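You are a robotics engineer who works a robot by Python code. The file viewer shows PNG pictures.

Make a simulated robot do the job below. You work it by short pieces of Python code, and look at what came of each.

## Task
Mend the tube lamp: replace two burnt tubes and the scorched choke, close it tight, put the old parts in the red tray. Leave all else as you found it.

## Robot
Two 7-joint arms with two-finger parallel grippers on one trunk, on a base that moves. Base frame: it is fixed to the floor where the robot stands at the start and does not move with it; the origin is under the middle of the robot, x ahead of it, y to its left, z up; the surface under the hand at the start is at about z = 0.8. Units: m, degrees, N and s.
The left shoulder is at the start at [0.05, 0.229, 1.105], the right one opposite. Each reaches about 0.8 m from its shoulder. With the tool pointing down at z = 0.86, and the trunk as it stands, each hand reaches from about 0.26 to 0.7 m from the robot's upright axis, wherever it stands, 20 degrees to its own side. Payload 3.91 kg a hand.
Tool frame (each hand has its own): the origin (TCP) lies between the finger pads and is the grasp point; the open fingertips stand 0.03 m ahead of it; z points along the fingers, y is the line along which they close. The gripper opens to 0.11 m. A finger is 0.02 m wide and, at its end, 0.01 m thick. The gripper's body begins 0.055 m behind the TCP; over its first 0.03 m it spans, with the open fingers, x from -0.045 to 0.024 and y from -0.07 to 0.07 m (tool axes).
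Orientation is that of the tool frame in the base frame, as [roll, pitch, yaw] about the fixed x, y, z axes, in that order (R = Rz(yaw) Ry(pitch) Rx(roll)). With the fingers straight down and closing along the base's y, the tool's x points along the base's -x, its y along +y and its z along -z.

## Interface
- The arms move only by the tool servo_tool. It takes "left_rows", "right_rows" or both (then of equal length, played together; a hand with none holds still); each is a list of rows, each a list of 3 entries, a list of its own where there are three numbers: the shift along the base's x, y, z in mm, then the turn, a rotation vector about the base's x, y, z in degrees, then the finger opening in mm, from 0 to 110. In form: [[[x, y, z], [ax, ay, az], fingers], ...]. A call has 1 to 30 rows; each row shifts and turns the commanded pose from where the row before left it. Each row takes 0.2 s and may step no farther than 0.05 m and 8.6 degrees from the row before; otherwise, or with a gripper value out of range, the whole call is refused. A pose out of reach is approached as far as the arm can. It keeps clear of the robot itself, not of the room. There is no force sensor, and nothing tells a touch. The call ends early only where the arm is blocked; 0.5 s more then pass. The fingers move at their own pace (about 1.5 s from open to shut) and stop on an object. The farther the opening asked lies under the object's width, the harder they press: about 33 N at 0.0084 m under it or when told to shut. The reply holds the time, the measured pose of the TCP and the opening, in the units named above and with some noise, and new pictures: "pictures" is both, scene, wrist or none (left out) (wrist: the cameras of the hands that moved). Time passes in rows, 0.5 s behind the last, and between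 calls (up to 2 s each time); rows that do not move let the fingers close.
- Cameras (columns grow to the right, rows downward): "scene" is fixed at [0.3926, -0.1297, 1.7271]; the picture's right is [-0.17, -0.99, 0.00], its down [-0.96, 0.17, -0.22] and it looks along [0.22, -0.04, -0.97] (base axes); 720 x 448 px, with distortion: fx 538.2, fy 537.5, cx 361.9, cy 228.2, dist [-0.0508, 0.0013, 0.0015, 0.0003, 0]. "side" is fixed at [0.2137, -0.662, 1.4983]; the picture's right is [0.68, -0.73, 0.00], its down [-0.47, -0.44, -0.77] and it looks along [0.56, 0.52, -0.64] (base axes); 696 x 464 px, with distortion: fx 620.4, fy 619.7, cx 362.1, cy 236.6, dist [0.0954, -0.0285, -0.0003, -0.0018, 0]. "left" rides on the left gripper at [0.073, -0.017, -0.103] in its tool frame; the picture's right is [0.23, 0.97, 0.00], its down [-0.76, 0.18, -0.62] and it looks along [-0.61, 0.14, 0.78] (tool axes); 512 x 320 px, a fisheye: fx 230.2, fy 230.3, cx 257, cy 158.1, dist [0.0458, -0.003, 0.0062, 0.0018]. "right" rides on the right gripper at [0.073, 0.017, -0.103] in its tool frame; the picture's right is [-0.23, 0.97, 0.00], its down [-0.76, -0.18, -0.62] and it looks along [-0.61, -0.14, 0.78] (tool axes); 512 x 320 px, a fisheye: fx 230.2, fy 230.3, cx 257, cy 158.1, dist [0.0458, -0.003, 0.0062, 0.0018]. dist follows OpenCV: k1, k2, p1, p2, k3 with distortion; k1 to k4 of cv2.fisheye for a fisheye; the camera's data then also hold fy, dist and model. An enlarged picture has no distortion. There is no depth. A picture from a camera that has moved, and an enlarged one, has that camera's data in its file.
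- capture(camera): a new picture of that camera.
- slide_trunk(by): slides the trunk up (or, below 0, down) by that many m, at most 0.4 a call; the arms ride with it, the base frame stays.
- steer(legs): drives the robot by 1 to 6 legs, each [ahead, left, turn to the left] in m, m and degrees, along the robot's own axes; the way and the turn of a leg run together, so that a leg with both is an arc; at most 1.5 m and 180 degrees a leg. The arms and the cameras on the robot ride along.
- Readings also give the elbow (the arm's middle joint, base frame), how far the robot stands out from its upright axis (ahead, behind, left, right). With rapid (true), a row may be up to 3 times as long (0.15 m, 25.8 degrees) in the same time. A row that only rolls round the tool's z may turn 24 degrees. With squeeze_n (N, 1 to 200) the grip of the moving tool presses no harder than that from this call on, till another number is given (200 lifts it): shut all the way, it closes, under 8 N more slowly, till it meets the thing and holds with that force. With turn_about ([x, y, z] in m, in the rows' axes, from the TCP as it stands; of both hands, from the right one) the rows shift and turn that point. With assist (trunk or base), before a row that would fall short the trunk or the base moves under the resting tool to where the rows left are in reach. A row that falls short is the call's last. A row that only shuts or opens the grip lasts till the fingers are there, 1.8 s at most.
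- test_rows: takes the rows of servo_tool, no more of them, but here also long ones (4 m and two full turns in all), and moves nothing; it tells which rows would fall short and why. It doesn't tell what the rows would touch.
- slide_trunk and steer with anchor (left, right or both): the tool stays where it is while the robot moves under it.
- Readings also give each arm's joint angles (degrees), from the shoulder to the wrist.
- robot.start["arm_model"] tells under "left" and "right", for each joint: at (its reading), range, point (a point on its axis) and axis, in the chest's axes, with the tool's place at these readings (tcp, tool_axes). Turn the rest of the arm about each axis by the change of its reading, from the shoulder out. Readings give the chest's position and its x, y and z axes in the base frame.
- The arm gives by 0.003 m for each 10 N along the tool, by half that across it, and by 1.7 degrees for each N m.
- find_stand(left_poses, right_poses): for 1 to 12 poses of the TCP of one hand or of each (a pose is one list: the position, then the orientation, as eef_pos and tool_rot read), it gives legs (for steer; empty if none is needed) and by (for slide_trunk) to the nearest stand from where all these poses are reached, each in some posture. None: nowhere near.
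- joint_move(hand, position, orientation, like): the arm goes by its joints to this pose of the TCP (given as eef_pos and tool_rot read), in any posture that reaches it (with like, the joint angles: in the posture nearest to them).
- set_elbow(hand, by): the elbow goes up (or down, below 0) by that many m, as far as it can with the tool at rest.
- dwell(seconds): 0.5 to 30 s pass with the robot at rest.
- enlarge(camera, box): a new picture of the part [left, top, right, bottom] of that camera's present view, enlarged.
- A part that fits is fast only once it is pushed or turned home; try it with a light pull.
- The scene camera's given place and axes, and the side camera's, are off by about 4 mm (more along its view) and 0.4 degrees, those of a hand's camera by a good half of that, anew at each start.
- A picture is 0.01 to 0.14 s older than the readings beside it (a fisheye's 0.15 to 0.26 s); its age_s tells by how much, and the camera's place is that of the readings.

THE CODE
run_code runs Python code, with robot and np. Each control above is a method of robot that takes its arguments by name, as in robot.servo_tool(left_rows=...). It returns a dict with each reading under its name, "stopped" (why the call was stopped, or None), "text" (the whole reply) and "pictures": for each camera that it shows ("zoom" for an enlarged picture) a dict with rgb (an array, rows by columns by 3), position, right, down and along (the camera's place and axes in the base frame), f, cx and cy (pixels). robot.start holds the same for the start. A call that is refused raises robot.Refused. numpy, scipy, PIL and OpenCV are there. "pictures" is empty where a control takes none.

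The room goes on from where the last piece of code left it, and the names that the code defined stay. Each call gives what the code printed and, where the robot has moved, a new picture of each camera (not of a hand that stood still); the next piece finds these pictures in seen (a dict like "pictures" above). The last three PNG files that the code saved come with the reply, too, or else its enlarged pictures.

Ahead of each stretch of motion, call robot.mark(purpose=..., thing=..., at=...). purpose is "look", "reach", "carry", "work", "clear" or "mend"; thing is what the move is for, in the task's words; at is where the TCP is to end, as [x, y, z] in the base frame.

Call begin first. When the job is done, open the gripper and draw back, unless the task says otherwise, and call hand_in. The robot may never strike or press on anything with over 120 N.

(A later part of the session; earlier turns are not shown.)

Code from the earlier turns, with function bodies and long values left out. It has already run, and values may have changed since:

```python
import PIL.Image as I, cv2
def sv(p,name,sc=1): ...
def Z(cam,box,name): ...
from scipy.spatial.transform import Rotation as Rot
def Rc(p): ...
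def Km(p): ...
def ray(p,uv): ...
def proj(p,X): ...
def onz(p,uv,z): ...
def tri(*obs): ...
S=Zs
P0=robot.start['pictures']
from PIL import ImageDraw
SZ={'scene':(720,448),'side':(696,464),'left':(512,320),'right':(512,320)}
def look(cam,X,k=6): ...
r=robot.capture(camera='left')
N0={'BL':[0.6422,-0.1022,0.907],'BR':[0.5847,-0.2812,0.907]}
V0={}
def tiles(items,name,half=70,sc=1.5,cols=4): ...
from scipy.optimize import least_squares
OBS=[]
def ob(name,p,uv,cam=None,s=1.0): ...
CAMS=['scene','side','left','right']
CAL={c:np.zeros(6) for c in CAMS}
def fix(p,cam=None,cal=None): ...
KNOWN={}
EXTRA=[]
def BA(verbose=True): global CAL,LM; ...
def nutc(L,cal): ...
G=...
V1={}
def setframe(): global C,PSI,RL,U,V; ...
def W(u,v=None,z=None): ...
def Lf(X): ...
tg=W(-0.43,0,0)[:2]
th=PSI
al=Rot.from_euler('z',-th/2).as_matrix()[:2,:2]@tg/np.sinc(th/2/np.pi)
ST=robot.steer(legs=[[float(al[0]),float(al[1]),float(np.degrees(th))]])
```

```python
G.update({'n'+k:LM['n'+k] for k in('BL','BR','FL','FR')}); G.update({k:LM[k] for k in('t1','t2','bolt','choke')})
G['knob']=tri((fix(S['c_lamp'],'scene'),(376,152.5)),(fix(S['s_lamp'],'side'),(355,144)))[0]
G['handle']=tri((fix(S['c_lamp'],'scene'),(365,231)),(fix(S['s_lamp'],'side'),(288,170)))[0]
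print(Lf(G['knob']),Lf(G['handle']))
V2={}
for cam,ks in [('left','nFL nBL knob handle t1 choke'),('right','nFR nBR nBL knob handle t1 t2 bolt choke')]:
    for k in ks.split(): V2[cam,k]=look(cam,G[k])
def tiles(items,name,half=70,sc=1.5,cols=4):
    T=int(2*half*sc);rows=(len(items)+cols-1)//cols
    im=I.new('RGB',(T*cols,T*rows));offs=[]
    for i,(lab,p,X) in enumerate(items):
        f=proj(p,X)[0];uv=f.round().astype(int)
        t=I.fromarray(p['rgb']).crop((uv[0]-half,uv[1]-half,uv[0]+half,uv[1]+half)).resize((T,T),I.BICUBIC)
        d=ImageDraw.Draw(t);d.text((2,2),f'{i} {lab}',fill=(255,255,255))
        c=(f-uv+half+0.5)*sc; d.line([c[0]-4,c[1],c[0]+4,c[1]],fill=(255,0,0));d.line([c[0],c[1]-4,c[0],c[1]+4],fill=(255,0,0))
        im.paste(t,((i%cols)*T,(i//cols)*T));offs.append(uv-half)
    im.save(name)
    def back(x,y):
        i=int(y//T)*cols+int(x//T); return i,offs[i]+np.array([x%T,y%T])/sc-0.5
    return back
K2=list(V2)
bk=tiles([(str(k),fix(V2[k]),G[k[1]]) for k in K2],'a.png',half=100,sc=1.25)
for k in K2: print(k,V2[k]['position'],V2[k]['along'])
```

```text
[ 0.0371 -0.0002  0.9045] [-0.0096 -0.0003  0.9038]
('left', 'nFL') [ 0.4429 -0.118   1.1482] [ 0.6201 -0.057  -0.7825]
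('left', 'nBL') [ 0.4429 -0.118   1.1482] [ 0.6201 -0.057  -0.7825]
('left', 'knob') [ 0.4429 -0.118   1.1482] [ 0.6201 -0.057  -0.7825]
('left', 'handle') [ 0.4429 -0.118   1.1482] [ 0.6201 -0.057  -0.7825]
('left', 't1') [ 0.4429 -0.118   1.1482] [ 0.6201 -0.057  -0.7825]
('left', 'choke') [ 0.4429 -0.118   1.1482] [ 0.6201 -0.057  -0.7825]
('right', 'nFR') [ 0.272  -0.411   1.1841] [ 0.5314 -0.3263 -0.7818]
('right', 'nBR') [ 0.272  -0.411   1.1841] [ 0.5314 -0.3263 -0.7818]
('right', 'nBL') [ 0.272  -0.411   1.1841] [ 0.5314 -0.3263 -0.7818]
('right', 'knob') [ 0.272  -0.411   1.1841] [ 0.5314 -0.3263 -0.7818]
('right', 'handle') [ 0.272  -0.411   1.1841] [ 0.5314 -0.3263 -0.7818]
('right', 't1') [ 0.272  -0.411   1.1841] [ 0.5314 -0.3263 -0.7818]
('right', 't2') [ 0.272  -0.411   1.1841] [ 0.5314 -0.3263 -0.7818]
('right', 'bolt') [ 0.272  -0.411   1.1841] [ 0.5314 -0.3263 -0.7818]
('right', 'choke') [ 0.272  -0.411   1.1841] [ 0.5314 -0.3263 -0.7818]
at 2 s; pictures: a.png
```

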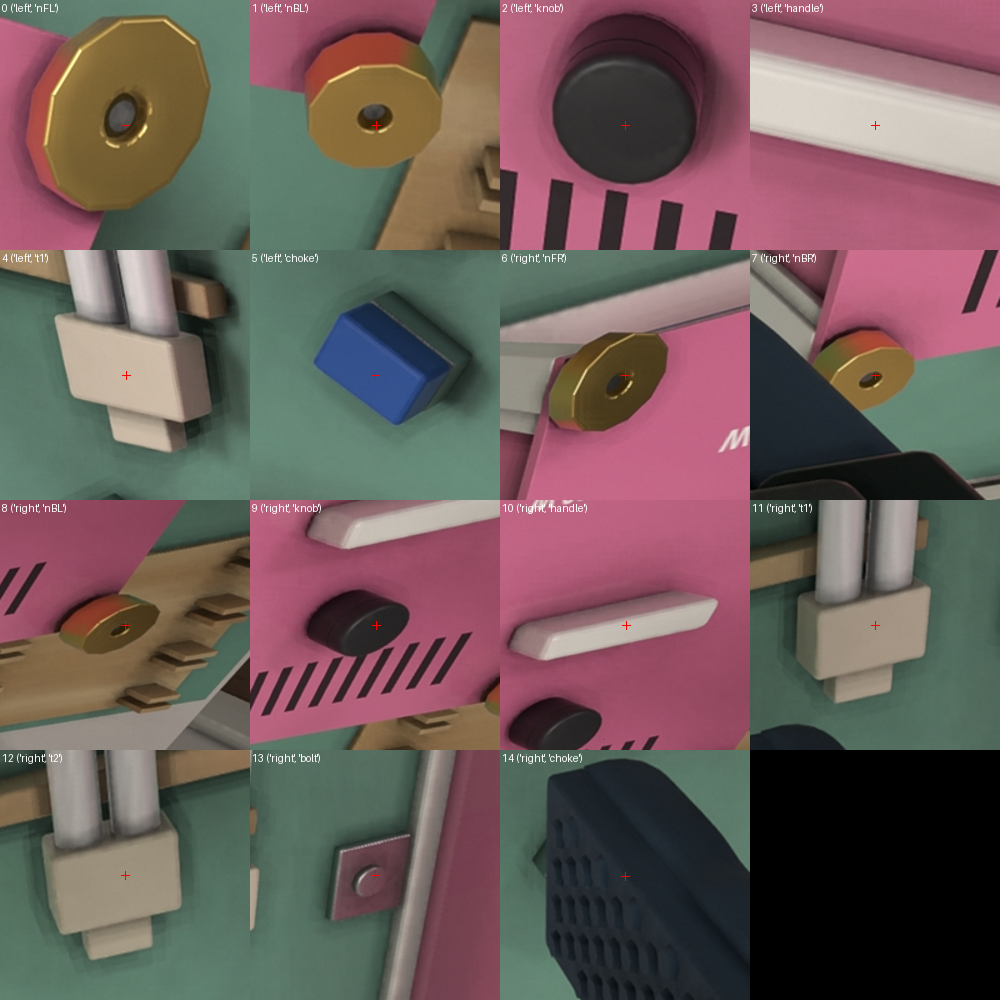

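```python
def addobs(bk,keys,Vs,pts,s=1.0):
    for x,y in pts:
        i,uv=bk(x,y);k=keys[i];ob(k[1],Vs[k],uv,s=s)
addobs(bk,K2,V2,[(126,118),(374,118),(624.5,120),(620,383),(871,380),(121,629),(375,627)])
addobs(bk,K2,V2,[(122,367.5),(371,368),(871,633),(118,881),(371,881)],1.5)
ob('knob',S['c_lamp'],(375.5,152),'scene',2);ob('knob',S['s_lamp'],(354.5,143.5),'side',2)
BA();setframe()
for n in LM: print(n,Lf(LM[n]))
# lid plane from vent slots, ortho comparison
def ortho(p,u,v,z,half=0.03,res=0.0001,grid=0.01,hv=None):
    hv=hv or half
    n=int(2*half/res);m=int(2*hv/res)
    uu=u+half-(np.arange(n)+.5)*res; vv=v+hv-(np.arange(m)+.5)*res
    A,B=np.meshgrid(uu,vv,indexing='ij');X=W(np.stack([A.ravel(),B.ravel(),np.full(A.size,z)],1))
    uv=proj(fix(p),X).astype(np.float32).reshape(n,m,2)
    im=I.fromarray(cv2.remap(p['rgb'],uv[...,0],uv[...,1],cv2.INTER_CUBIC))
    if grid:
        d=ImageDraw.Draw(im,'RGBA')
        for g in np.arange(np.ceil((u-half)/grid),(u+half)/grid)*grid:
            y=(u+half-g)/res; d.line([0,y,m,y],fill=(255,255,0,70)); d.text((1,y),f'{g*1000:.0f}',fill=(255,255,0))
        for g in np.arange(np.ceil((v-hv)/grid),(v+hv)/grid)*grid:
            x=(v+hv-g)/res; d.line([x,0,x,n],fill=(255,255,0,70)); d.text((x+1,1),f'{g*1000:.0f}',fill=(0,255,255))
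    return im
def cat(ims,name,cols=2):
    w,h=ims[0].size;rows=(len(ims)+cols-1)//cols;im=I.new('RGB',(w*cols,h*rows))
    for i,t in enumerate(ims): im.paste(t,((i%cols)*w,(i//cols)*h))
    im.save(name)
for k in S: S[k]['cam']='scene' if k[0]=='c' else 'side'
pl=look('left',W(0.03,0,0.9),3); pr=look('right',W(0.03,0,0.9),4)
cat([ortho(p,0.03,0,0.889,half=0.06,res=0.00025) for p in (S['c_lamp'],S['s_lamp'],pl,pr)],'a.png')
cat([ortho(p,0.015,0,0.9045,half=0.045,res=0.0002) for p in (S['c_lamp'],S['s_lamp'],pl,pr)],'b.png')
```

```text
scene [-2.7 -1.4 -5.5] [ 0.13 -0.23 -0.12]
side [-2.6  0.1 -0.4] [-0.06 -0.21  0.13]
left [ 0.  -1.   1.3] [-0.16 -0.03  0.12]
right [-1.3 -0.5 -1.8] [ 0.13 -0.07 -0.08]
bolt [ 0.4897 -0.2657  0.8047] [1.9 1.1 2.8]
choke [ 0.511  -0.355   0.8235] [1.9 1.1 2.7]
knob [ 0.5607 -0.1666  0.9036] [2.  1.2 2.3]
nBL [ 0.6455 -0.0939  0.9014] [2.3 1.4 2.3]
nBR [ 0.587  -0.2755  0.9015] [2.1 1.1 2.3]
nFL [ 0.464  -0.0353  0.9015] [1.7 1.4 2.3]
nFR [ 0.4055 -0.217   0.9015] [1.5 1.  2.3]
t1 [ 0.4609 -0.3184  0.8226] [1.7 1.  2.7]
t2 [ 0.4338 -0.4021  0.8239] [1.7 1.2 3.2]
cost 14.892050868842588 worst [('choke', 'left', array([ 1.1, -0.1,  0.3])), ('t1', 'right', array([-0.9,  0.5, -0.2])), ('t1', 'left', array([ 0.9, -0.3,  0.3])), ('nFL', 'right', array([ 0.8, -0.2,  0.2])), ('bolt', 'right', array([ 0.6, -0.2,  0.3]))]
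bolt [-0.0002 -0.1159  0.8047]
choke [ 0.0475 -0.1944  0.8235]
knob [0.0369 0.0002 0.9036]
nBL [0.0954 0.0954 0.9014]
nBR [ 0.0954 -0.0954  0.9015]
nFL [-0.0954  0.0954  0.9015]
nFR [-0.0953 -0.0954  0.9015]
t1 [-0.0114 -0.175   0.8226]
t2 [-0.0116 -0.2629  0.8239]
at 2 s; pictures: a.png, b.png
```

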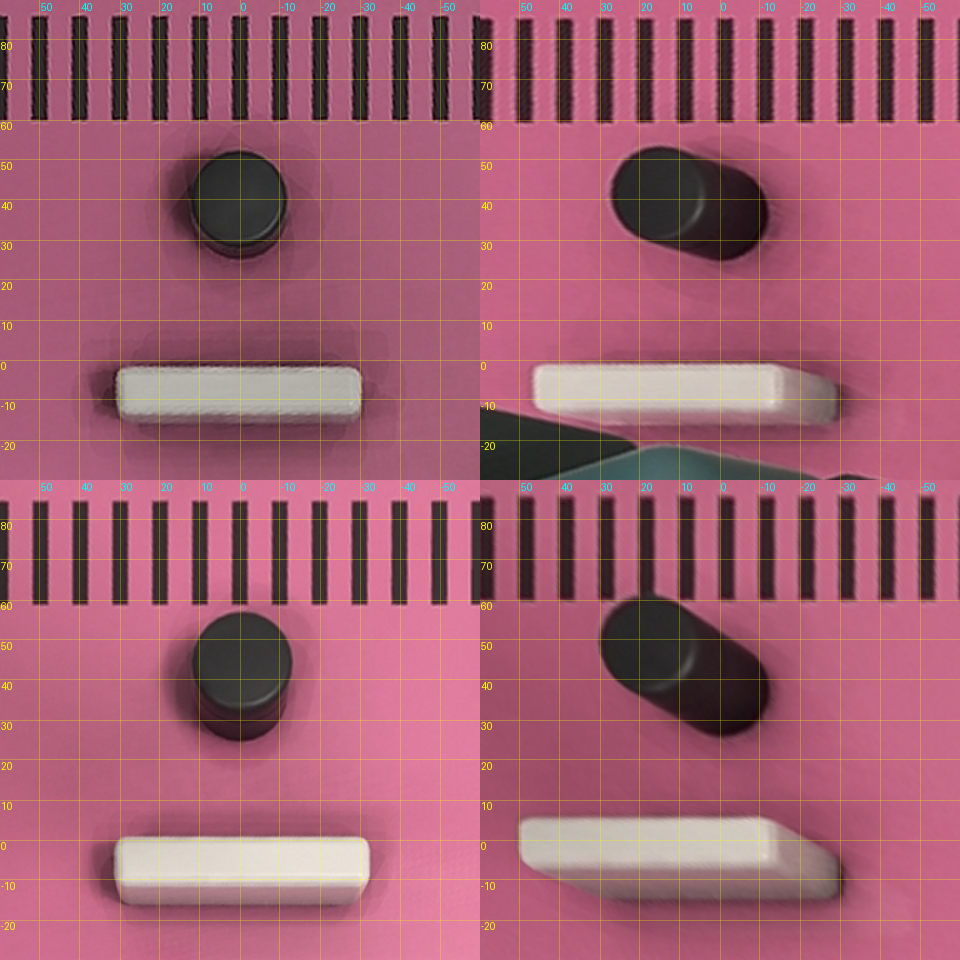

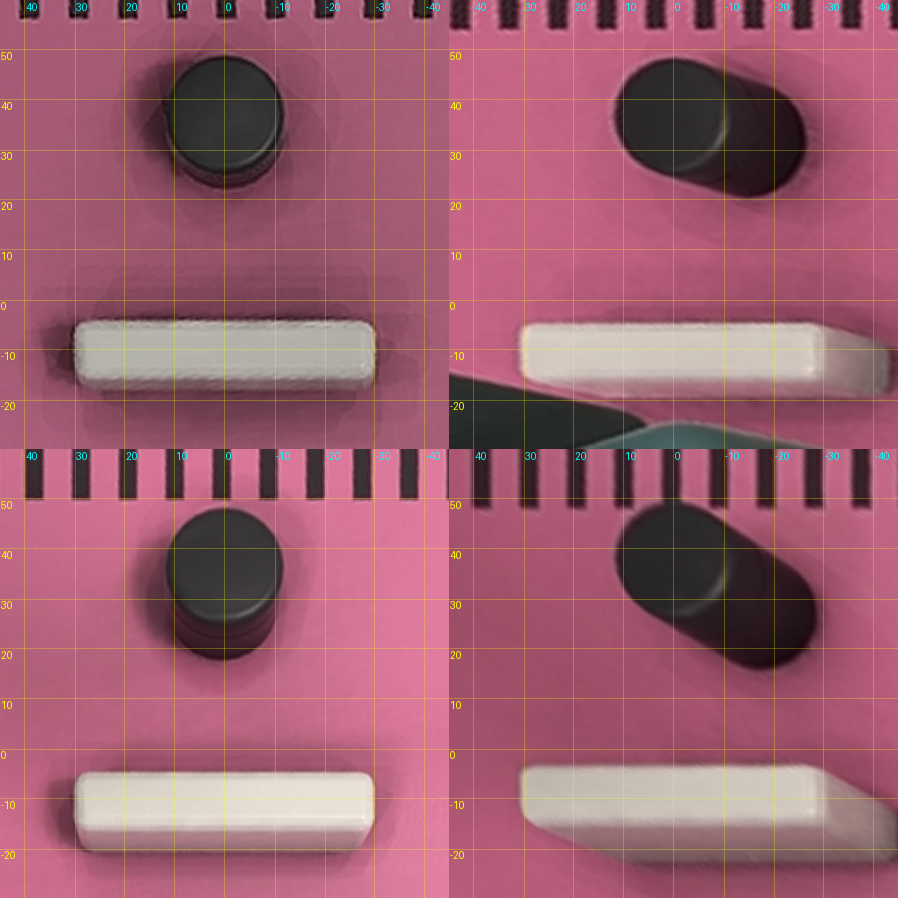

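```python
p=dict(P0['scene']);p['cam']='scene';print(p.keys());PS0=p
ortho(p,0.08,0,0.80,half=0.25,hv=0.40,res=0.0007,grid=0.05).save('a.png')
print(Lf(p['position']),Lf(P0['side']['position']))
r=robot.test_rows(left_rows=[[[0,0,1],[0,0,24],110]]);print(r)
```

```text
dict_keys(['position', 'right', 'down', 'along', 'f', 'cx', 'cy', 'fy', 'dist', 'model', 'age_s', 'rgb', 'cam'])
[-0.1344 -0.0163  1.7271] [-0.1413 -0.5778  1.4983]
{'stopped': None, 'text': 'every row is in reach', 'every row is in reach': '', 'pictures': {}}
at 2 s; pictures: scene, side, a.png
```

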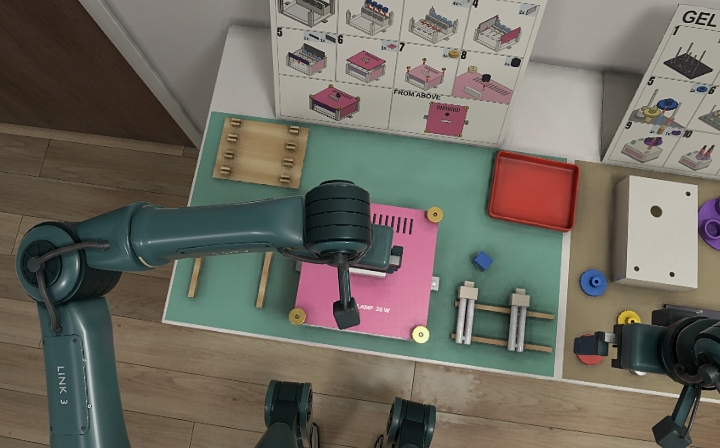

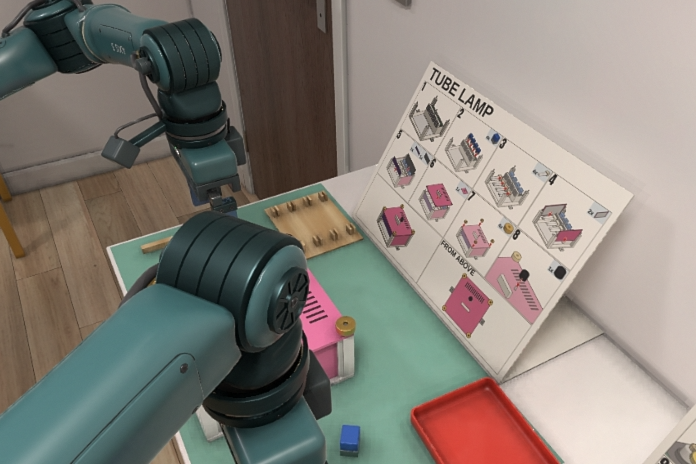

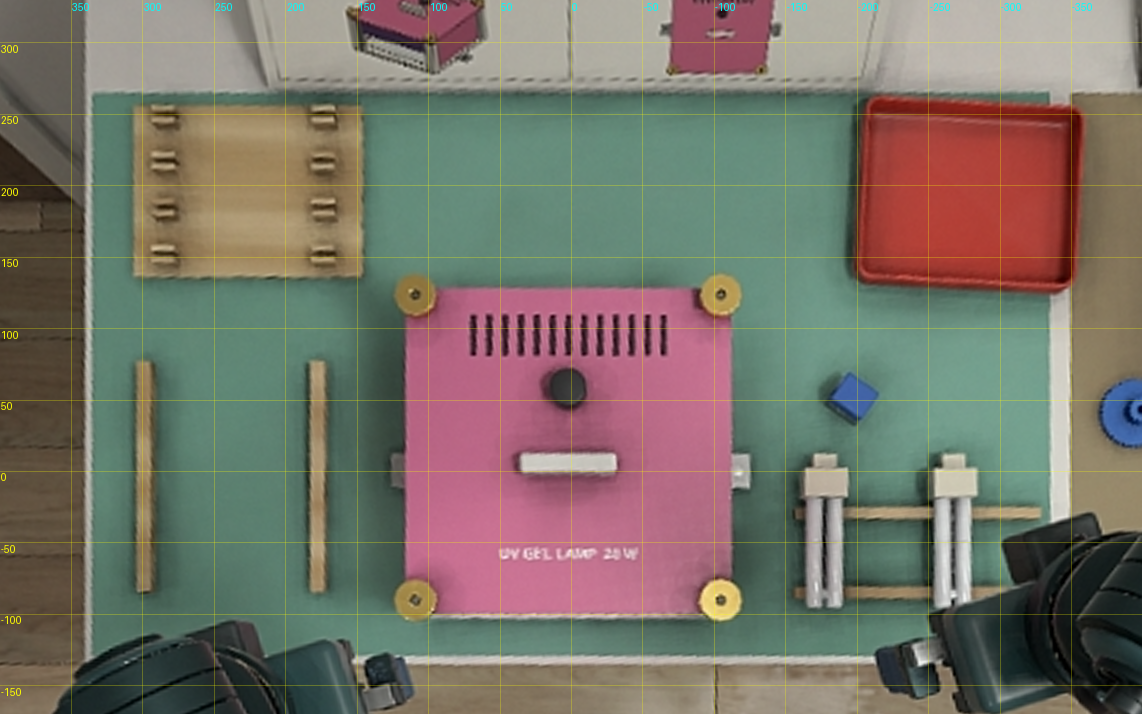

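```python
from scipy.spatial.transform import Slerp
R0=np.diag([-1.,1,-1])
def meas(h,st=None):
    st=st or ST
    return np.array(st[h+'_eef_pos']),Rot.from_euler('xyz',st[h+'_tool_rot'],degrees=True).as_matrix()
def Rt(yaw,tilt=(0,0)): return RL@Rot.from_rotvec(np.radians([tilt[0],tilt[1],0])).as_matrix()@Rot.from_euler('z',yaw,degrees=True).as_matrix()@R0
def yawof(R,near=0):
    M=RL.T@R@R0.T; y=np.degrees(np.arctan2(M[1,0]-M[0,1],M[0,0]+M[1,1])); return y+360*round((near-y)/360)
# commanded state: world pos, world R, unwrapped yaw, tilt, grip
CMD={}
for h in('left','right'):
    p,R=meas(h); y=yawof(R); CMD[h]=dict(p=p,R=Rt(y),yaw=y,tilt=np.zeros(2),g=110.)
def wp(u=None,v=None,z=None,yaw=None,g=None,s=0.2,r=0.02,tilt=None,w=40): return dict(u=u,v=v,z=z,yaw=yaw,g=g,s=s,r=r,tilt=tilt,w=w)
def plan(h,wps,acc=0.5,c=None):
    c=c or CMD[h]; q=np.r_[Lf(c['p']),c['yaw'],c['tilt'],c['g']]; Q=[q]
    for w in wps:
        q=Q[-1].copy()
        for i,k in [(0,'u'),(1,'v'),(2,'z'),(3,'yaw'),(6,'g')]:
            if w[k] is not None: q[i]=w[k]
        if w['tilt'] is not None: q[4:6]=w['tilt']
        Q.append(q)
    Q=np.array(Q);n=len(wps)
    def dur(d,w): return max(np.linalg.norm(d[:3])/w['s'],np.linalg.norm(d[3:6])/w['w'],abs(d[6])/70,1e-3)
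    T=np.array([dur(Q[i+1]-Q[i],wps[i]) for i in range(n)]);tt=np.r_[0,np.cumsum(T)]
    # blend velocities round each corner; ease in and out
    Vv=np.vstack([np.zeros(7),(Q[1:]-Q[:-1])/T[:,None],np.zeros(7)]);b=np.zeros(n+1)
    for i in range(n+1):
        lim=min(T[i-1] if i>0 else 9,T[i] if i<n else 9)/2
        sp=max(np.linalg.norm(Vv[i][:3]),np.linalg.norm(Vv[i+1][:3]),1e-6)
        b[i]=min(lim,0.2) if i in(0,n) else min(lim,wps[i-1]['r']/sp)
    t0,t1=-b[0],tt[-1]+b[-1];N=max(1,int(np.ceil((t1-t0)/0.2-1e-6)));out=[]
    for t in np.linspace(t0,t1,N+1)[1:]:
        q=Q[0].copy()
        for i in range(n+1):
            x=t-tt[i];ramp=0 if x<=-b[i] else (x if x>=b[i] else (x+b[i])**2/(4*b[i]))
            q=q+(Vv[i+1]-Vv[i])*ramp
        out.append(q)
    out[-1]=Q[-1]; return out
def torows(h,qs,c=None):
    c=dict(c or CMD[h]);rows=[];cs=[]
    for q in qs:
        p=W(q[:3]);R=Rt(q[3],q[4:6])
        rows.append([((p-c['p'])*1000).round(3).tolist(),Rot.from_matrix(R@c['R'].T).as_rotvec(degrees=True).round(4).tolist(),float(np.clip(round(q[6],1),0,110))])
        c=dict(p=p,R=R,yaw=q[3],tilt=q[4:6].copy(),g=rows[-1][2]);cs.append(c)
    return rows,cs
LOG=[]
def show(h):
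    p,R=meas(h);c=CMD[h];e=RL.T@Rot.from_matrix(R@c['R'].T).as_rotvec(degrees=True)
    print(f"{h} t={ST['time_s']} at",(Lf(p)*1000).round(1),'yaw %.1f'%yawof(R,c['yaw']),'err',((Lf(p)-Lf(c['p']))*1000).round(1),e.round(1),'grip %.1f'%(ST[h+'_grip_width']*1000),'J',ST[h+'_joint angles'],'chest z',ST['chest position'][2])
def play(qs,quiet=False,test=True,**kw):
    global ST
    N=max(len(q) for q in qs.values());RW={};CS={}
    for h,q in qs.items(): RW[h],CS[h]=torows(h,list(q)+[q[-1]]*(N-len(q)))
    k=int(np.ceil(N/30));step=int(np.ceil(N/k))
    for a in range(0,N,step):
        args={h+'_rows':RW[h][a:a+step] for h in RW}
        if test and any(np.abs(r[0]+r[1]).max()>0 for h in RW for r in RW[h][a:a+step]):
            t=robot.test_rows(**args)['text']
            if 'every row is in reach' not in t: raise RuntimeError(t)
        ST=robot.servo_tool(**args,**kw)
        for h in RW: CMD[h]=CS[h][min(a+step,N)-1]
        LOG.append((ST,{h:dict(CMD[h]) for h in CMD}))
        if ST['stopped']: print(ST['text']); raise RuntimeError('stopped: '+str(ST['stopped']))
    if not quiet:
        for h in RW: show(h)
def go(h,*wps,**kw): play({h:plan(h,wps)},**kw)
def qnow(h): c=CMD[h]; return np.r_[Lf(c['p']),c['yaw'],c['tilt'],c['g']]
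def grip(h,g,**kw):
    q=qnow(h);q[6]=g;play({h:[q]},**kw)
def mark(pu,th,u,v,z): robot.mark(purpose=pu,thing=th,at=W(u,v,z).round(4).tolist())
show('left');show('right')
ZL=0.888
KN=Lf(LM['knob'])
mark('reach','knob on the lamp lid',KN[0],KN[1],ZL+0.033)
go('left',wp(KN[0],KN[1],0.975,0,55),wp(z=0.947,g=45,s=0.1))
print(ST['text'])
```

```text
left t=1.7 at [ -15.    25.4 1045. ] yaw -0.5 err [0. 0. 0.] [ 0. -0.  0.] grip 109.9 J [101.4, 19.5, -80.1, 96.6, -77.5, 102.1, -100.7] chest z 1.104
right t=1.7 at [ -88.2 -339.3 1081.5] yaw -0.4 err [0. 0. 0.] [ 0.1 -0.   0. ] grip 109.9 J [-7.5, 120.0, 24.5, 116.7, -56.6, 89.4, -145.0] chest z 1.104
left t=4.0 at [ 36.3   0.2 946.7] yaw -0.2 err [-0.6 -0.  -0.3] [ 0.   0.1 -0.2] grip 45.5 J [93.4, 13.9, -88.8, 85.8, -86.7, 92.3, -107.7] chest z 1.105
time_s: 4.0
left_eef_pos: [0.5601, -0.1664, 0.9467]
left_tool_rot: [-180.0, -0.1, 161.9]
left_grip_width: 0.0455
left_joint angles: [93.4, 13.9, -88.8, 85.8, -86.7, 92.3, -107.7]
left_elbow: [0.5426, 0.1343, 1.1249]
right_eef_pos: [0.3374, -0.4514, 1.0816]
right_tool_rot: [179.9, 0.0, 161.7]
right_grip_width: 0.1099
right_joint angles: [-7.4, 120.0, 24.5, 116.6, -56.6, 89.4, -145.0]
right_elbow: [0.0436, -0.52, 1.2589]
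left joints allow a turn about the tool's z of: [60.0, -280.0]
trunk travel left (down, up): [-0.325, 0.178]
robot x, y, heading: [0.1158, -0.0251, -18.4]
stands out: [0.512, 0.295, 0.341, 0.568]
chest position: [0.1165, -0.024, 1.105]
chest axes: [[0.949, -0.3153, 0.0], [0.3153, 0.949, 0.0001], [0.0, -0.0001, 1.0]]
at 4 s; pictures: scene, left, side
```

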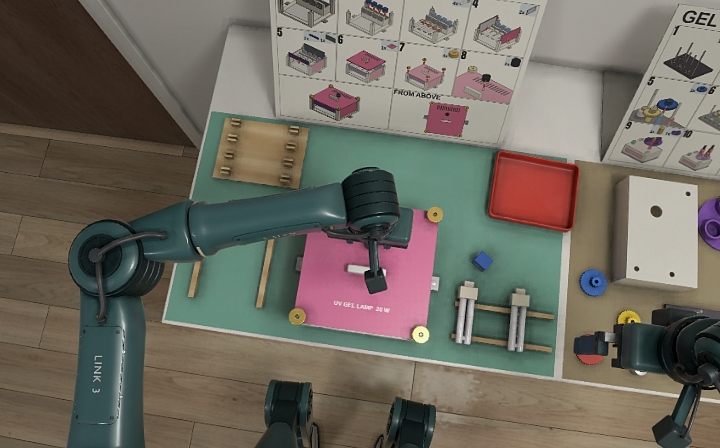

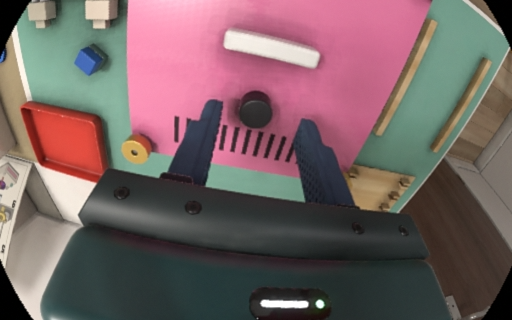

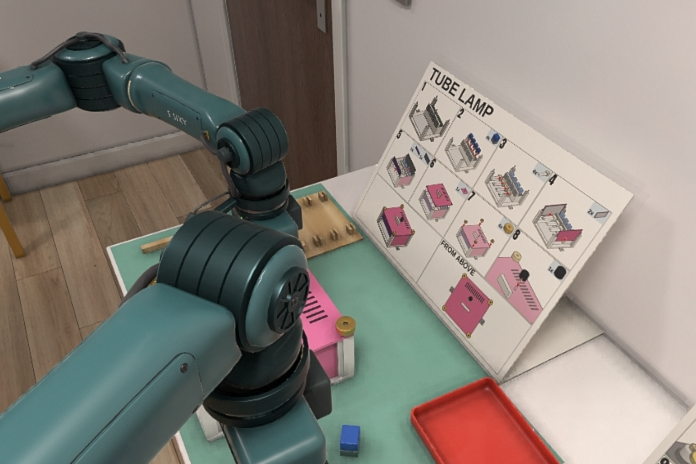

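```python
G['knob']=LM['knob']
V3={('left',k):look('left',G[k],5) for k in ['knob','nBR','t1','choke']};K3=list(V3)
bk=tiles([(str(k),fix(V3[k]),LM[k[1]]) for k in K3],'a.png',half=140,sc=1.25,cols=2)
def tool2w(h,x): p,R=meas(h); return p+np.array(x)@R.T
def overlay(p,segs,name=None,sc=1.5,col=(255,255,0)):
    im=I.fromarray(p['rgb']);im=im.resize((int(im.width*sc),int(im.height*sc)),I.BICUBIC);d=ImageDraw.Draw(im)
    for s in segs:
        uv=(proj(fix(p),s)+.5)*sc; d.line([tuple(x) for x in uv],fill=col)
    if name: im.save(name)
    return im
def tips(h):
    g=ST[h+'_grip_width']/2
    return [tool2w(h,[[.01,s*g,.03],[-.01,s*g,.03],[-.01,s*(g+.01),.03],[.01,s*(g+.01),.03],[.01,s*g,.03],[.01,s*g,0]]) for s in(1,-1)]
def circ(u,v,z,r,n=36): a=np.linspace(0,2*np.pi,n+1); return W(np.stack([u+r*np.cos(a),v+r*np.sin(a),np.full(n+1,z)],1))
z=look('left',tool2w('left',[0,0,.025]),2.2)
overlay(z,tips('left')+[circ(*KN,0.0115),circ(KN[0],KN[1],ZL,0.0115)],'b.png',2)
```

```text
at 4 s; pictures: a.png, b.png
```

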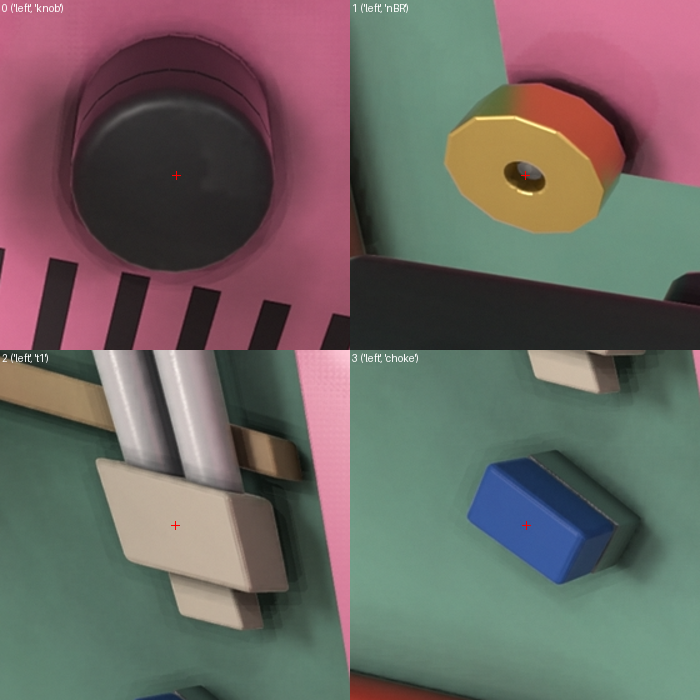

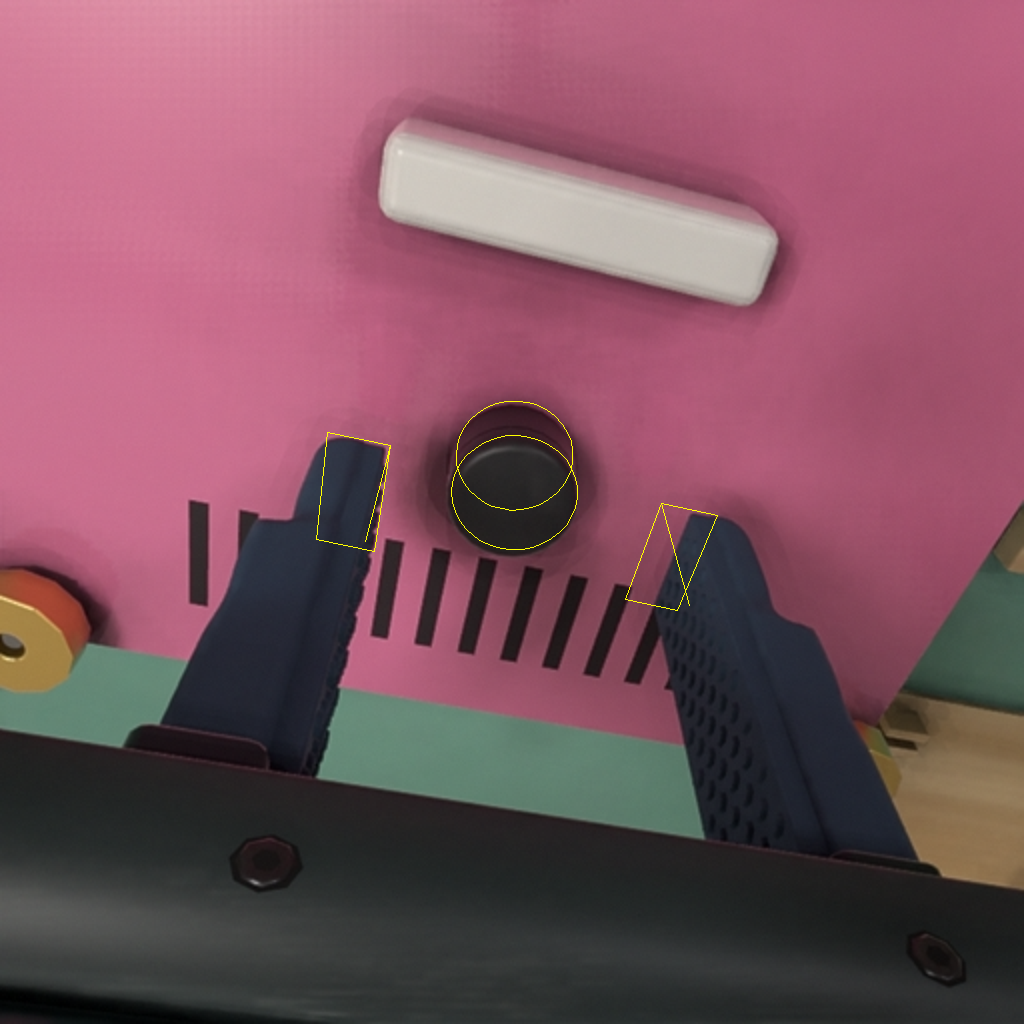

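```python
_S=ST; ST=robot.start
ims=[]
for h in('left','right'):
    p=dict(P0[h]);p['cam']=h
    ims.append(overlay(p,tips(h),sc=3).crop((300,200,1300,520)))
ST=_S
p=dict(seen['left']);p['cam']='left';ims.append(overlay(p,tips('left'),sc=3).crop((300,200,1300,520)))
cat(ims,'a.png',1)
z=look('right',tool2w('right',[0,0,.025]),1.8)
overlay(z,tips('right'),'b.png',2)
print(z['age_s'])
```

```text
0.171
at 4 s; pictures: a.png, b.png
```

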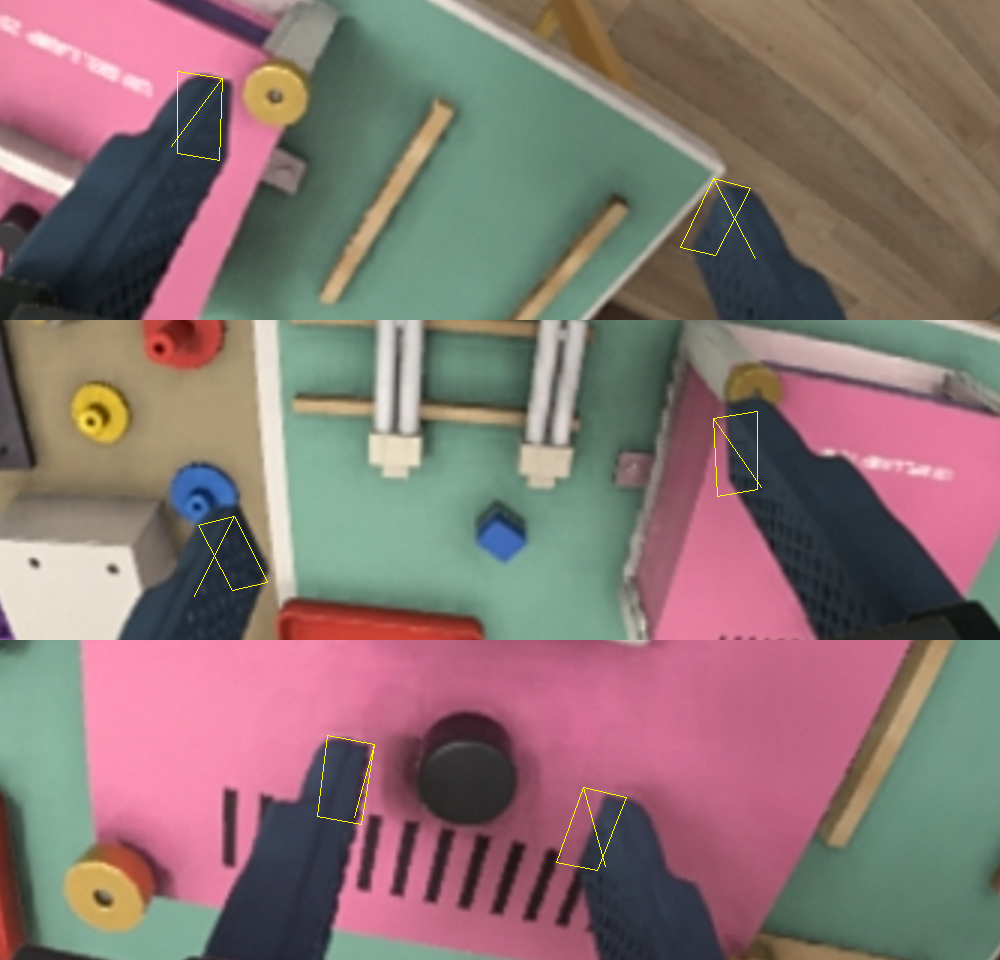

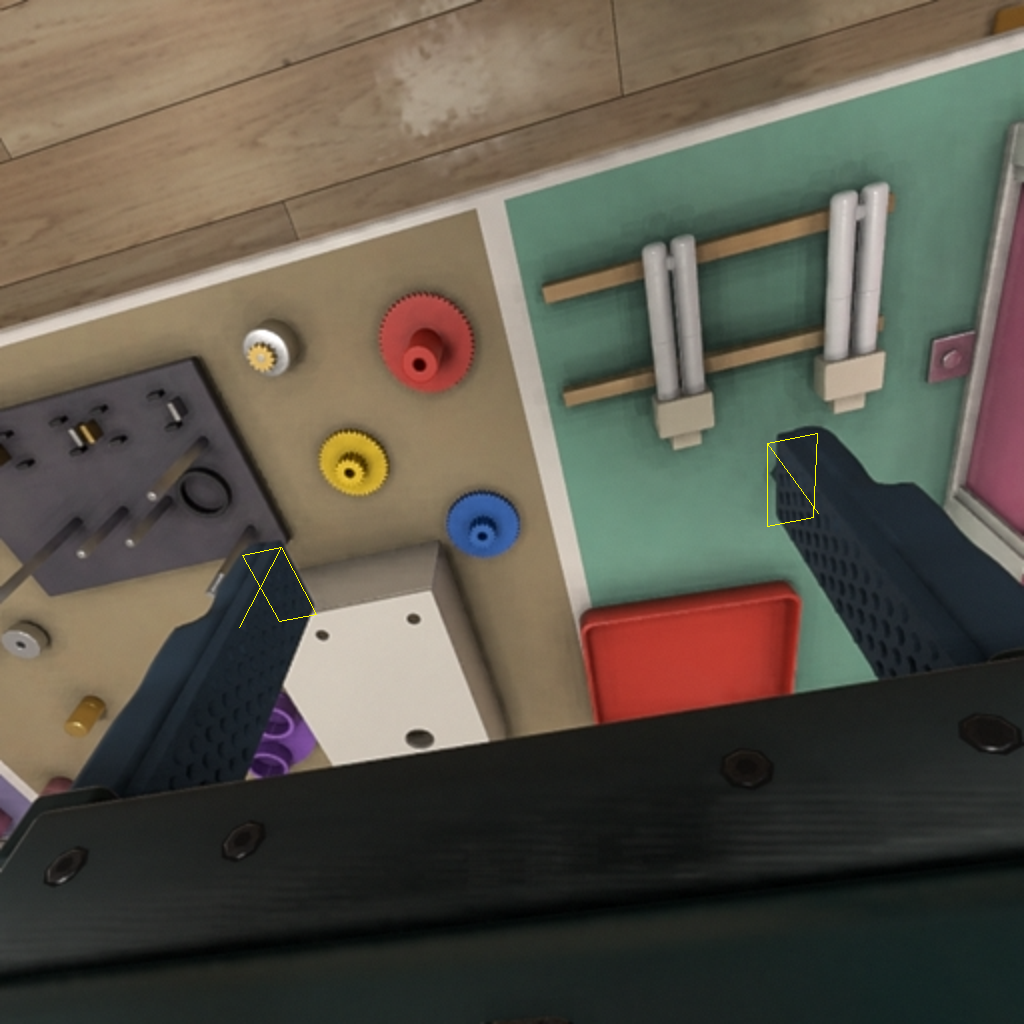

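```python
VT={};items=[]
for h in('left','right'):
    g=ST[h+'_grip_width']/2+(0.002 if h=='left' else 0)
    for s in(-1,1):
        X=tool2w(h,[0,s*g,.03]);VT[h,s]=look(h,X,6);items.append((f'{h}{s}',fix(VT[h,s]),X))
        rgb=VT[h,s]['rgb'];VT[h,s]['rgb']=((rgb/255.)**0.6*255).astype(np.uint8);items[-1]=(items[-1][0],fix(VT[h,s]),X)
bkT=tiles(items,'a.png',half=125,sc=2,cols=2)
STT=ST
```

```text
at 4 s; pictures: a.png
```

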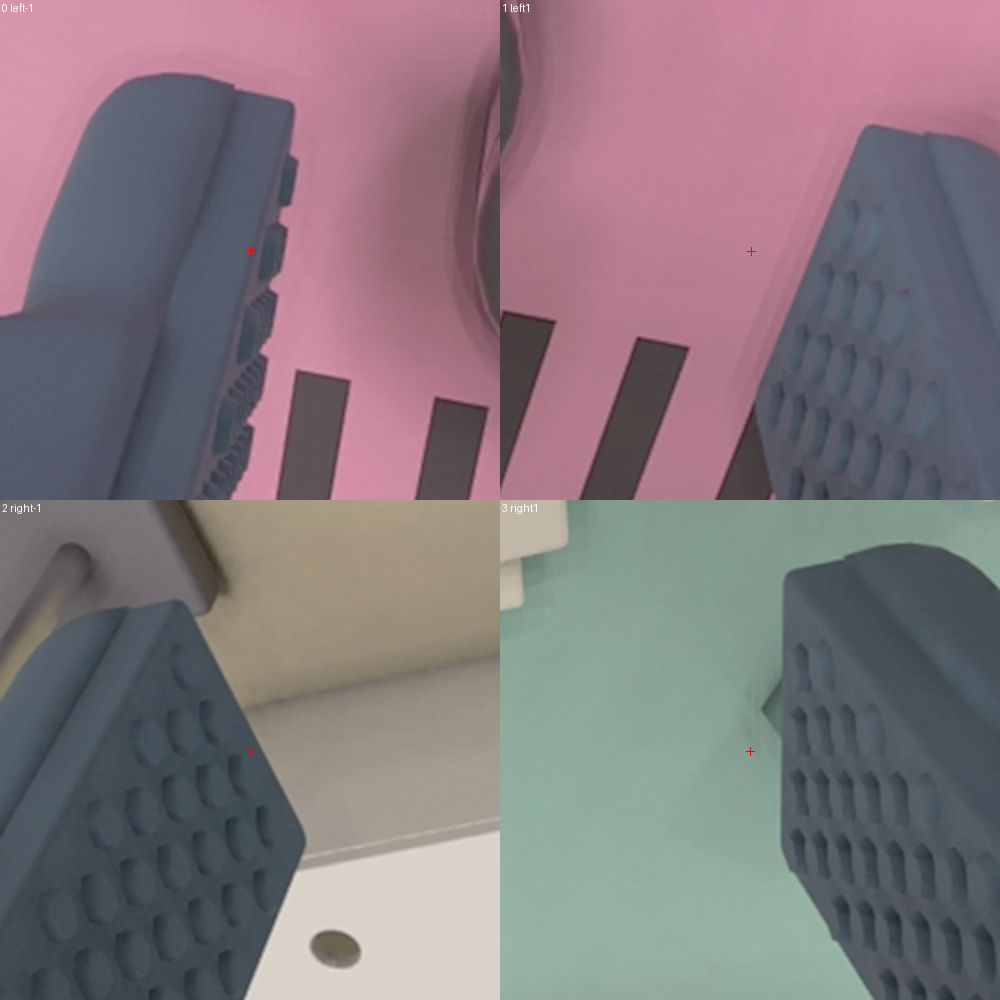

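```python
addobs(bk,K3,V3,[(173,179),(525,176)]);addobs(bk,K3,V3,[(176,525),(525,522)],1.5)
TIPOBS=[]
keysT=list(VT)
for (x,y),sx in [((296,101),1),((866,123),1),((755,400),-1),((182,598),1),((308,842),-1),((785,572),1),((781,860),-1)]:
    i,uv=bkT(x,y);h,s=keysT[i];p={k:v for k,v in VT[h,s].items() if k!='rgb'}
    TIPOBS.append((h,p,Rc(p).T@ray(p,uv)[1],meas(h,STT),sx,s,None if h=='left' else STT[h+'_grip_width']))
MOUNT={'left':(np.array([.073,-.017,-.103])),'right':np.array([.073,.017,-.103])}
def tipc(L,cal):
    a,dl,zt=L['tipgeom'];r=[]
    for h,p,dc,(tp,tR),sx,s,g in TIPOBS:
        g=g if g is not None else L['gl'][0]
        q=fix(p,cal=cal);d=Rc(q)@dc;v=tp+tR@[sx*a,s*(g/2+dl),zt]-q['position'];r+=list((v-d*(d@v))/0.0003)
    return r
KNOWN['tipgeom']=(np.array([.01,.0004,.03]),np.array([.001,.0004,.0004]));KNOWN['gl']=(np.array([.05,0,0]),np.array([.003,.001,.001]))
EXTRA.append(tipc)
import inspect
def BA(verbose=True):
    global CAL,LM
    names=sorted({o[0] for o in OBS}|set(KNOWN))
    X0=[KNOWN[n][0] if n in KNOWN else (LM[n] if n in LM else tri(*[(o[1],o[2]) for o in OBS if o[0]==n])[0]) for n in names]
    dirs=[Rc(o[1]).T@ray(o[1],o[2])[1] for o in OBS]
    Rs=np.array([Rc(o[1]) for o in OBS]);Ps=np.array([o[1]['position'] for o in OBS]);ci=np.array([CAMS.index(o[1]['cam']) for o in OBS]);ni=np.array([names.index(o[0]) for o in OBS]);ss=np.array([o[3] for o in OBS]);dirs=np.array(dirs)
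    def un(x): return {c:x[6*i:6*i+6] for i,c in enumerate(CAMS)},{n:x[24+3*i:27+3*i] for i,n in enumerate(names)}
    def res(x,det=False):
        cal,L=un(x);cc=x[:24].reshape(4,6);dR=Rot.from_rotvec(cc[:,3:]).as_matrix()
        d=np.einsum('nij,njk,nk->ni',Rs,dR[ci],dirs);v=x[24:].reshape(-1,3)[ni]-Ps-np.einsum('nij,nj->ni',Rs,cc[ci,:3])
        e=v-d*(d*v).sum(1,keepdims=True);sg=ss*np.where(ci<2,0.0003,np.hypot(0.0005,0.0015*np.linalg.norm(v,axis=1)))
        if det: return [(o[0],o[1]['cam'],(x*1000).round(1)) for o,x in zip(OBS,e)]
        r=list((e/sg[:,None]).ravel())
        for c in CAMS: r+=list(cal[c]/((1 if c in('scene','side') else .6)*np.array([.003,.003,.005,.005,.005,.005])))
        for n,(X,sg) in KNOWN.items(): r+=list((L[n]-X)/sg)
        for f in EXTRA: r+=list(f(L,cal))
        return np.array(r)
    s=least_squares(res,np.r_[np.concatenate([CAL[c] for c in CAMS]),np.ravel(X0)],x_scale=0.001)
    CAL,LM=un(s.x); sd=np.sqrt(np.diag(np.linalg.inv(s.jac.T@s.jac)))
    if verbose:
        for c in CAMS: print(c,(CAL[c][:3]*1000).round(1),np.degrees(CAL[c][3:]).round(2))
        for i,n in enumerate(names): print(n,((LM[n] if n in('tipgeom','gl') else Lf(LM[n]))*1000).round(1),(sd[24+3*i:27+3*i]*1000).round(1))
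        print('cost',s.cost,'worst',sorted(res(s.x,True),key=lambda d:-np.linalg.norm(d[2]))[:5])
BA(); print(np.round(tipc(LM,CAL),1))
```

```text
scene [-1.6 -1.3 -2.4] [ 0.11 -0.16 -0.13]
side [-2.4  0.7  1.4] [-0.1  -0.21  0.13]
left [-2.1 -1.5  1.1] [-0.16 -0.09  0.06]
right [-2.3  1.5 -0.6] [ 0.3  -0.03 -0.2 ]
bolt [  -0.4 -117.7  806.4] [0.9 0.6 1.9]
choke [  47.1 -195.8  825.1] [0.9 0.7 1.8]
gl [50.4 -0.   0. ] [0.7 1.  1. ]
knob [ 36.6  -2.3 904.6] [1.  0.4 1.6]
nBL [ 94.7  92.7 902.3] [1.1 0.5 1.5]
nBR [ 94.8 -97.2 902.4] [0.9 0.5 1.5]
nFL [-95.1  92.7 902.4] [0.8 0.5 1.5]
nFR [-95.  -97.2 902.4] [0.7 0.4 1.5]
t1 [ -11.5 -176.4  824.2] [0.8 0.6 1.8]
t2 [ -11.7 -263.9  826. ] [1.  0.9 2.8]
tipgeom [ 9.8  0.6 30. ] [0.1 0.3 0.4]
cost 16.901641908007687 worst [('choke', 'left', array([1.3, 0.1, 0.2])), ('t1', 'left', array([ 1.1, -0.2,  0.2])), ('t1', 'right', array([-0.8,  0.8, -0.1])), ('choke', 'right', array([-0.7, -0.7, -0.4])), ('t2', 'right', array([-0.2,  1. ,  0. ]))]
[-0.3 -0.1 -0.  -0.6  0.1 -0.2  0.2 -0.2  0.2  0.4 -0.2  0.1  0.4 -0.1  0.1  0.3 -0.5  0.2 -0.4  0.2 -0.2]
at 4 s; pictures: none, as the robot has not moved
```

```python
setframe();print(C,np.degrees(PSI))
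for h in CMD: CMD[h]['yaw']=yawof(CMD[h]['R'],CMD[h]['yaw'])
ZL=0.889;ZM=0.801
KN=Lf(LM['knob']);KN[1]=0
mark('reach','knob on the lamp lid',KN[0],0,ZL+0.033)
go('left',wp(KN[0],0,ZL+0.033,0,40,s=0.06))
grip('left',0)
KNOBG=(meas('left'),qnow('left'))
mark('work','knob on the lamp lid',KN[0],0,ZL+0.058)
go('left',wp(z=ZL+0.058,s=0.03))
```

```text
[ 0.5246 -0.1575  0.    ] -17.8592055795389
left t=5.4 at [ 35.8  -0.7 921.2] yaw -0.2 err [-1.  -0.7 -0.8] [ 0.   0.2 -0.2] grip 40.1 J [91.2, 13.5, -90.3, 85.8, -88.7, 90.1, -107.4] chest z 1.105
left t=6.2 at [ 35.9  -0.2 921.1] yaw -0.1 err [-0.8 -0.2 -0.9] [ 0.   0.3 -0.1] grip 22.9 J [91.2, 13.5, -90.3, 85.8, -88.7, 90.2, -107.4] chest z 1.105
left t=8.0 at [ 35.4  -1.4 947.8] yaw -0.2 err [-1.4 -1.4  0.8] [ 0.   0.1 -0.2] grip 22.9 J [93.5, 13.3, -88.6, 85.3, -86.7, 92.6, -107.5] chest z 1.105
at 8 s; pictures: scene, left, side
```

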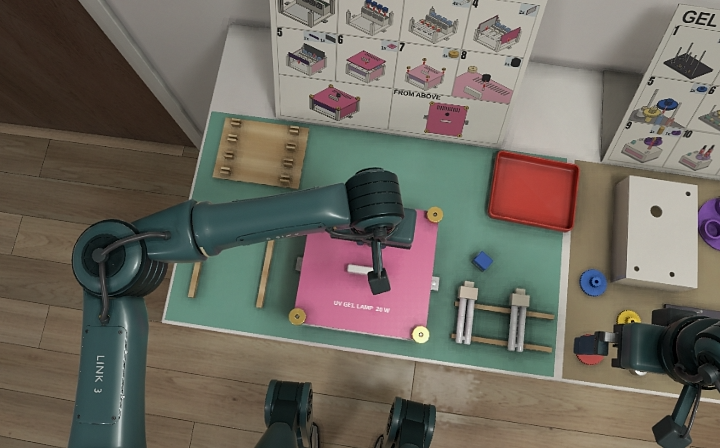

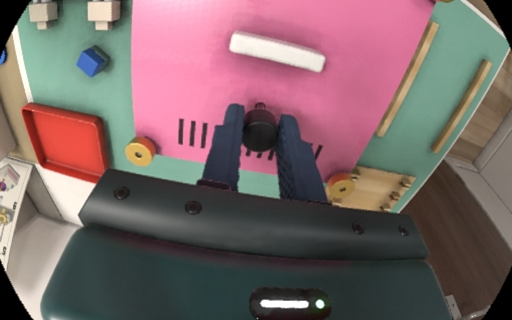

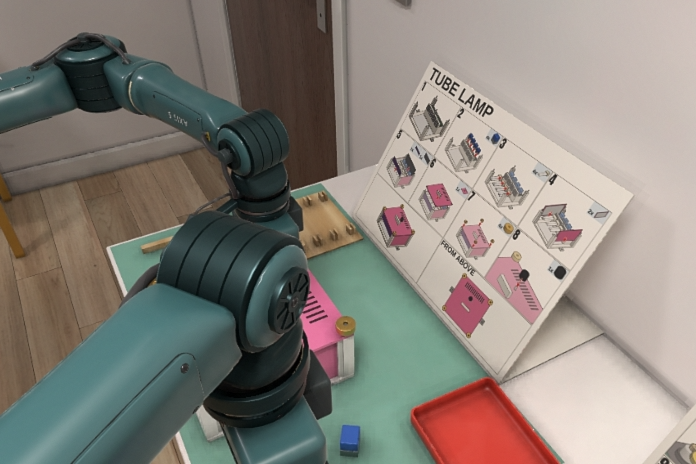

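```python
z=look('left',tool2w('left',[0,0,.03]),5);ZK1=z;STK1=ST
def tcirc(h,x,y,zz,r): a=np.linspace(0,2*np.pi,37); return tool2w(h,np.stack([x+r*np.cos(a),y+r*np.sin(a),np.full(37,zz)],1))
overlay(z,[tcirc('left',-0.001,0,0.0165,0.0115),tcirc('left',-0.001,0,0.032,0.0115),circ(KN[0],0,ZL,0.003)],'a.png',2)
```

```text
at 8 s; pictures: a.png
```

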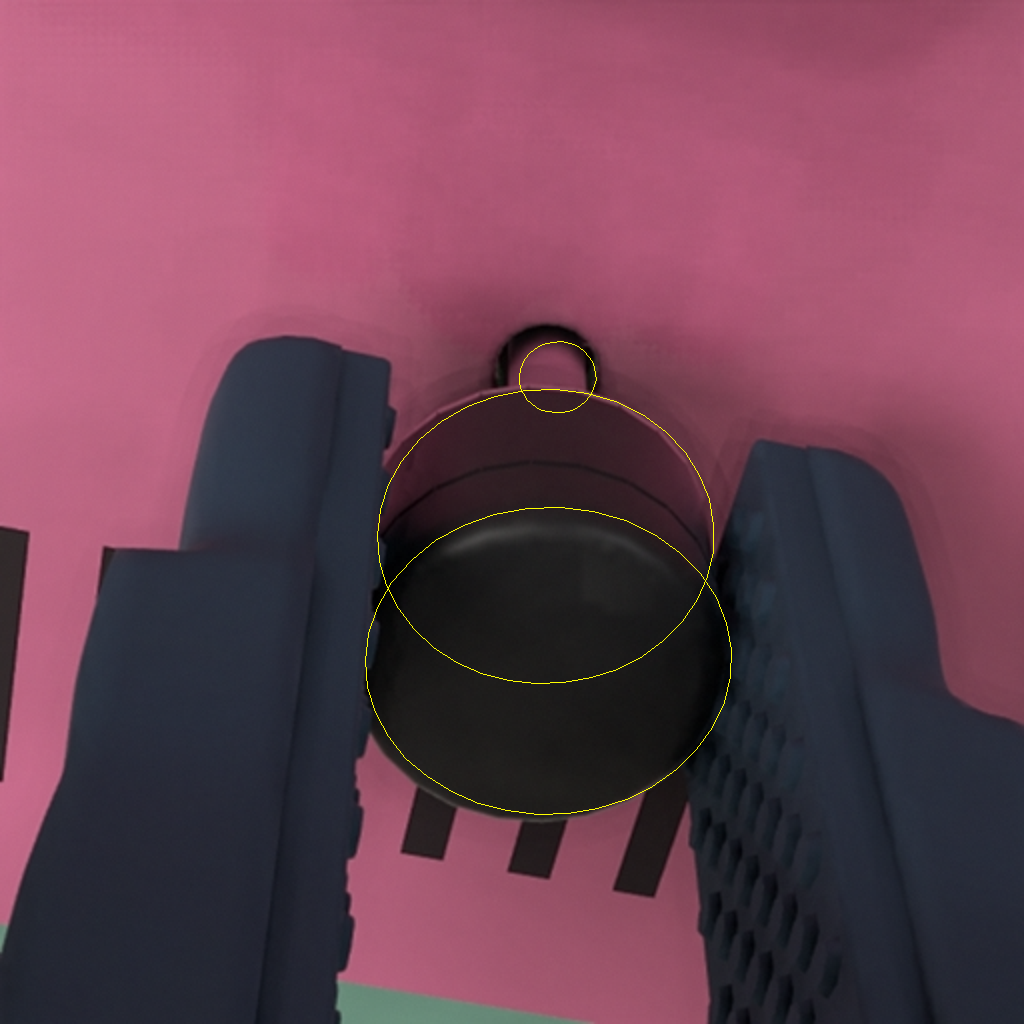

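```python
PARK={'knob':(0.115,0.29),'BL':(0.115,0.24),'FL':(0.115,0.19),'FR':(0.085,-0.31),'BR':(0.085,-0.26)}
mark('carry','knob of the lamp',*PARK['knob'],ZM+0.032)
go('left',wp(0.06,0.09,0.965),wp(0.11,0.27,0.94,r=0.04),wp(*PARK['knob'],0.86,r=0.02),wp(z=ZM+0.037,s=0.06))
```

```text
left t=10.9 at [115.5 288.4 838.1] yaw -0.2 err [ 0.5 -1.6  0.1] [ 0.   0.1 -0.2] grip 22.9 J [81.3, 44.8, -91.0, 76.6, -94.3, 81.8, -147.6] chest z 1.1084
at 11 s; pictures: scene, left, side
```

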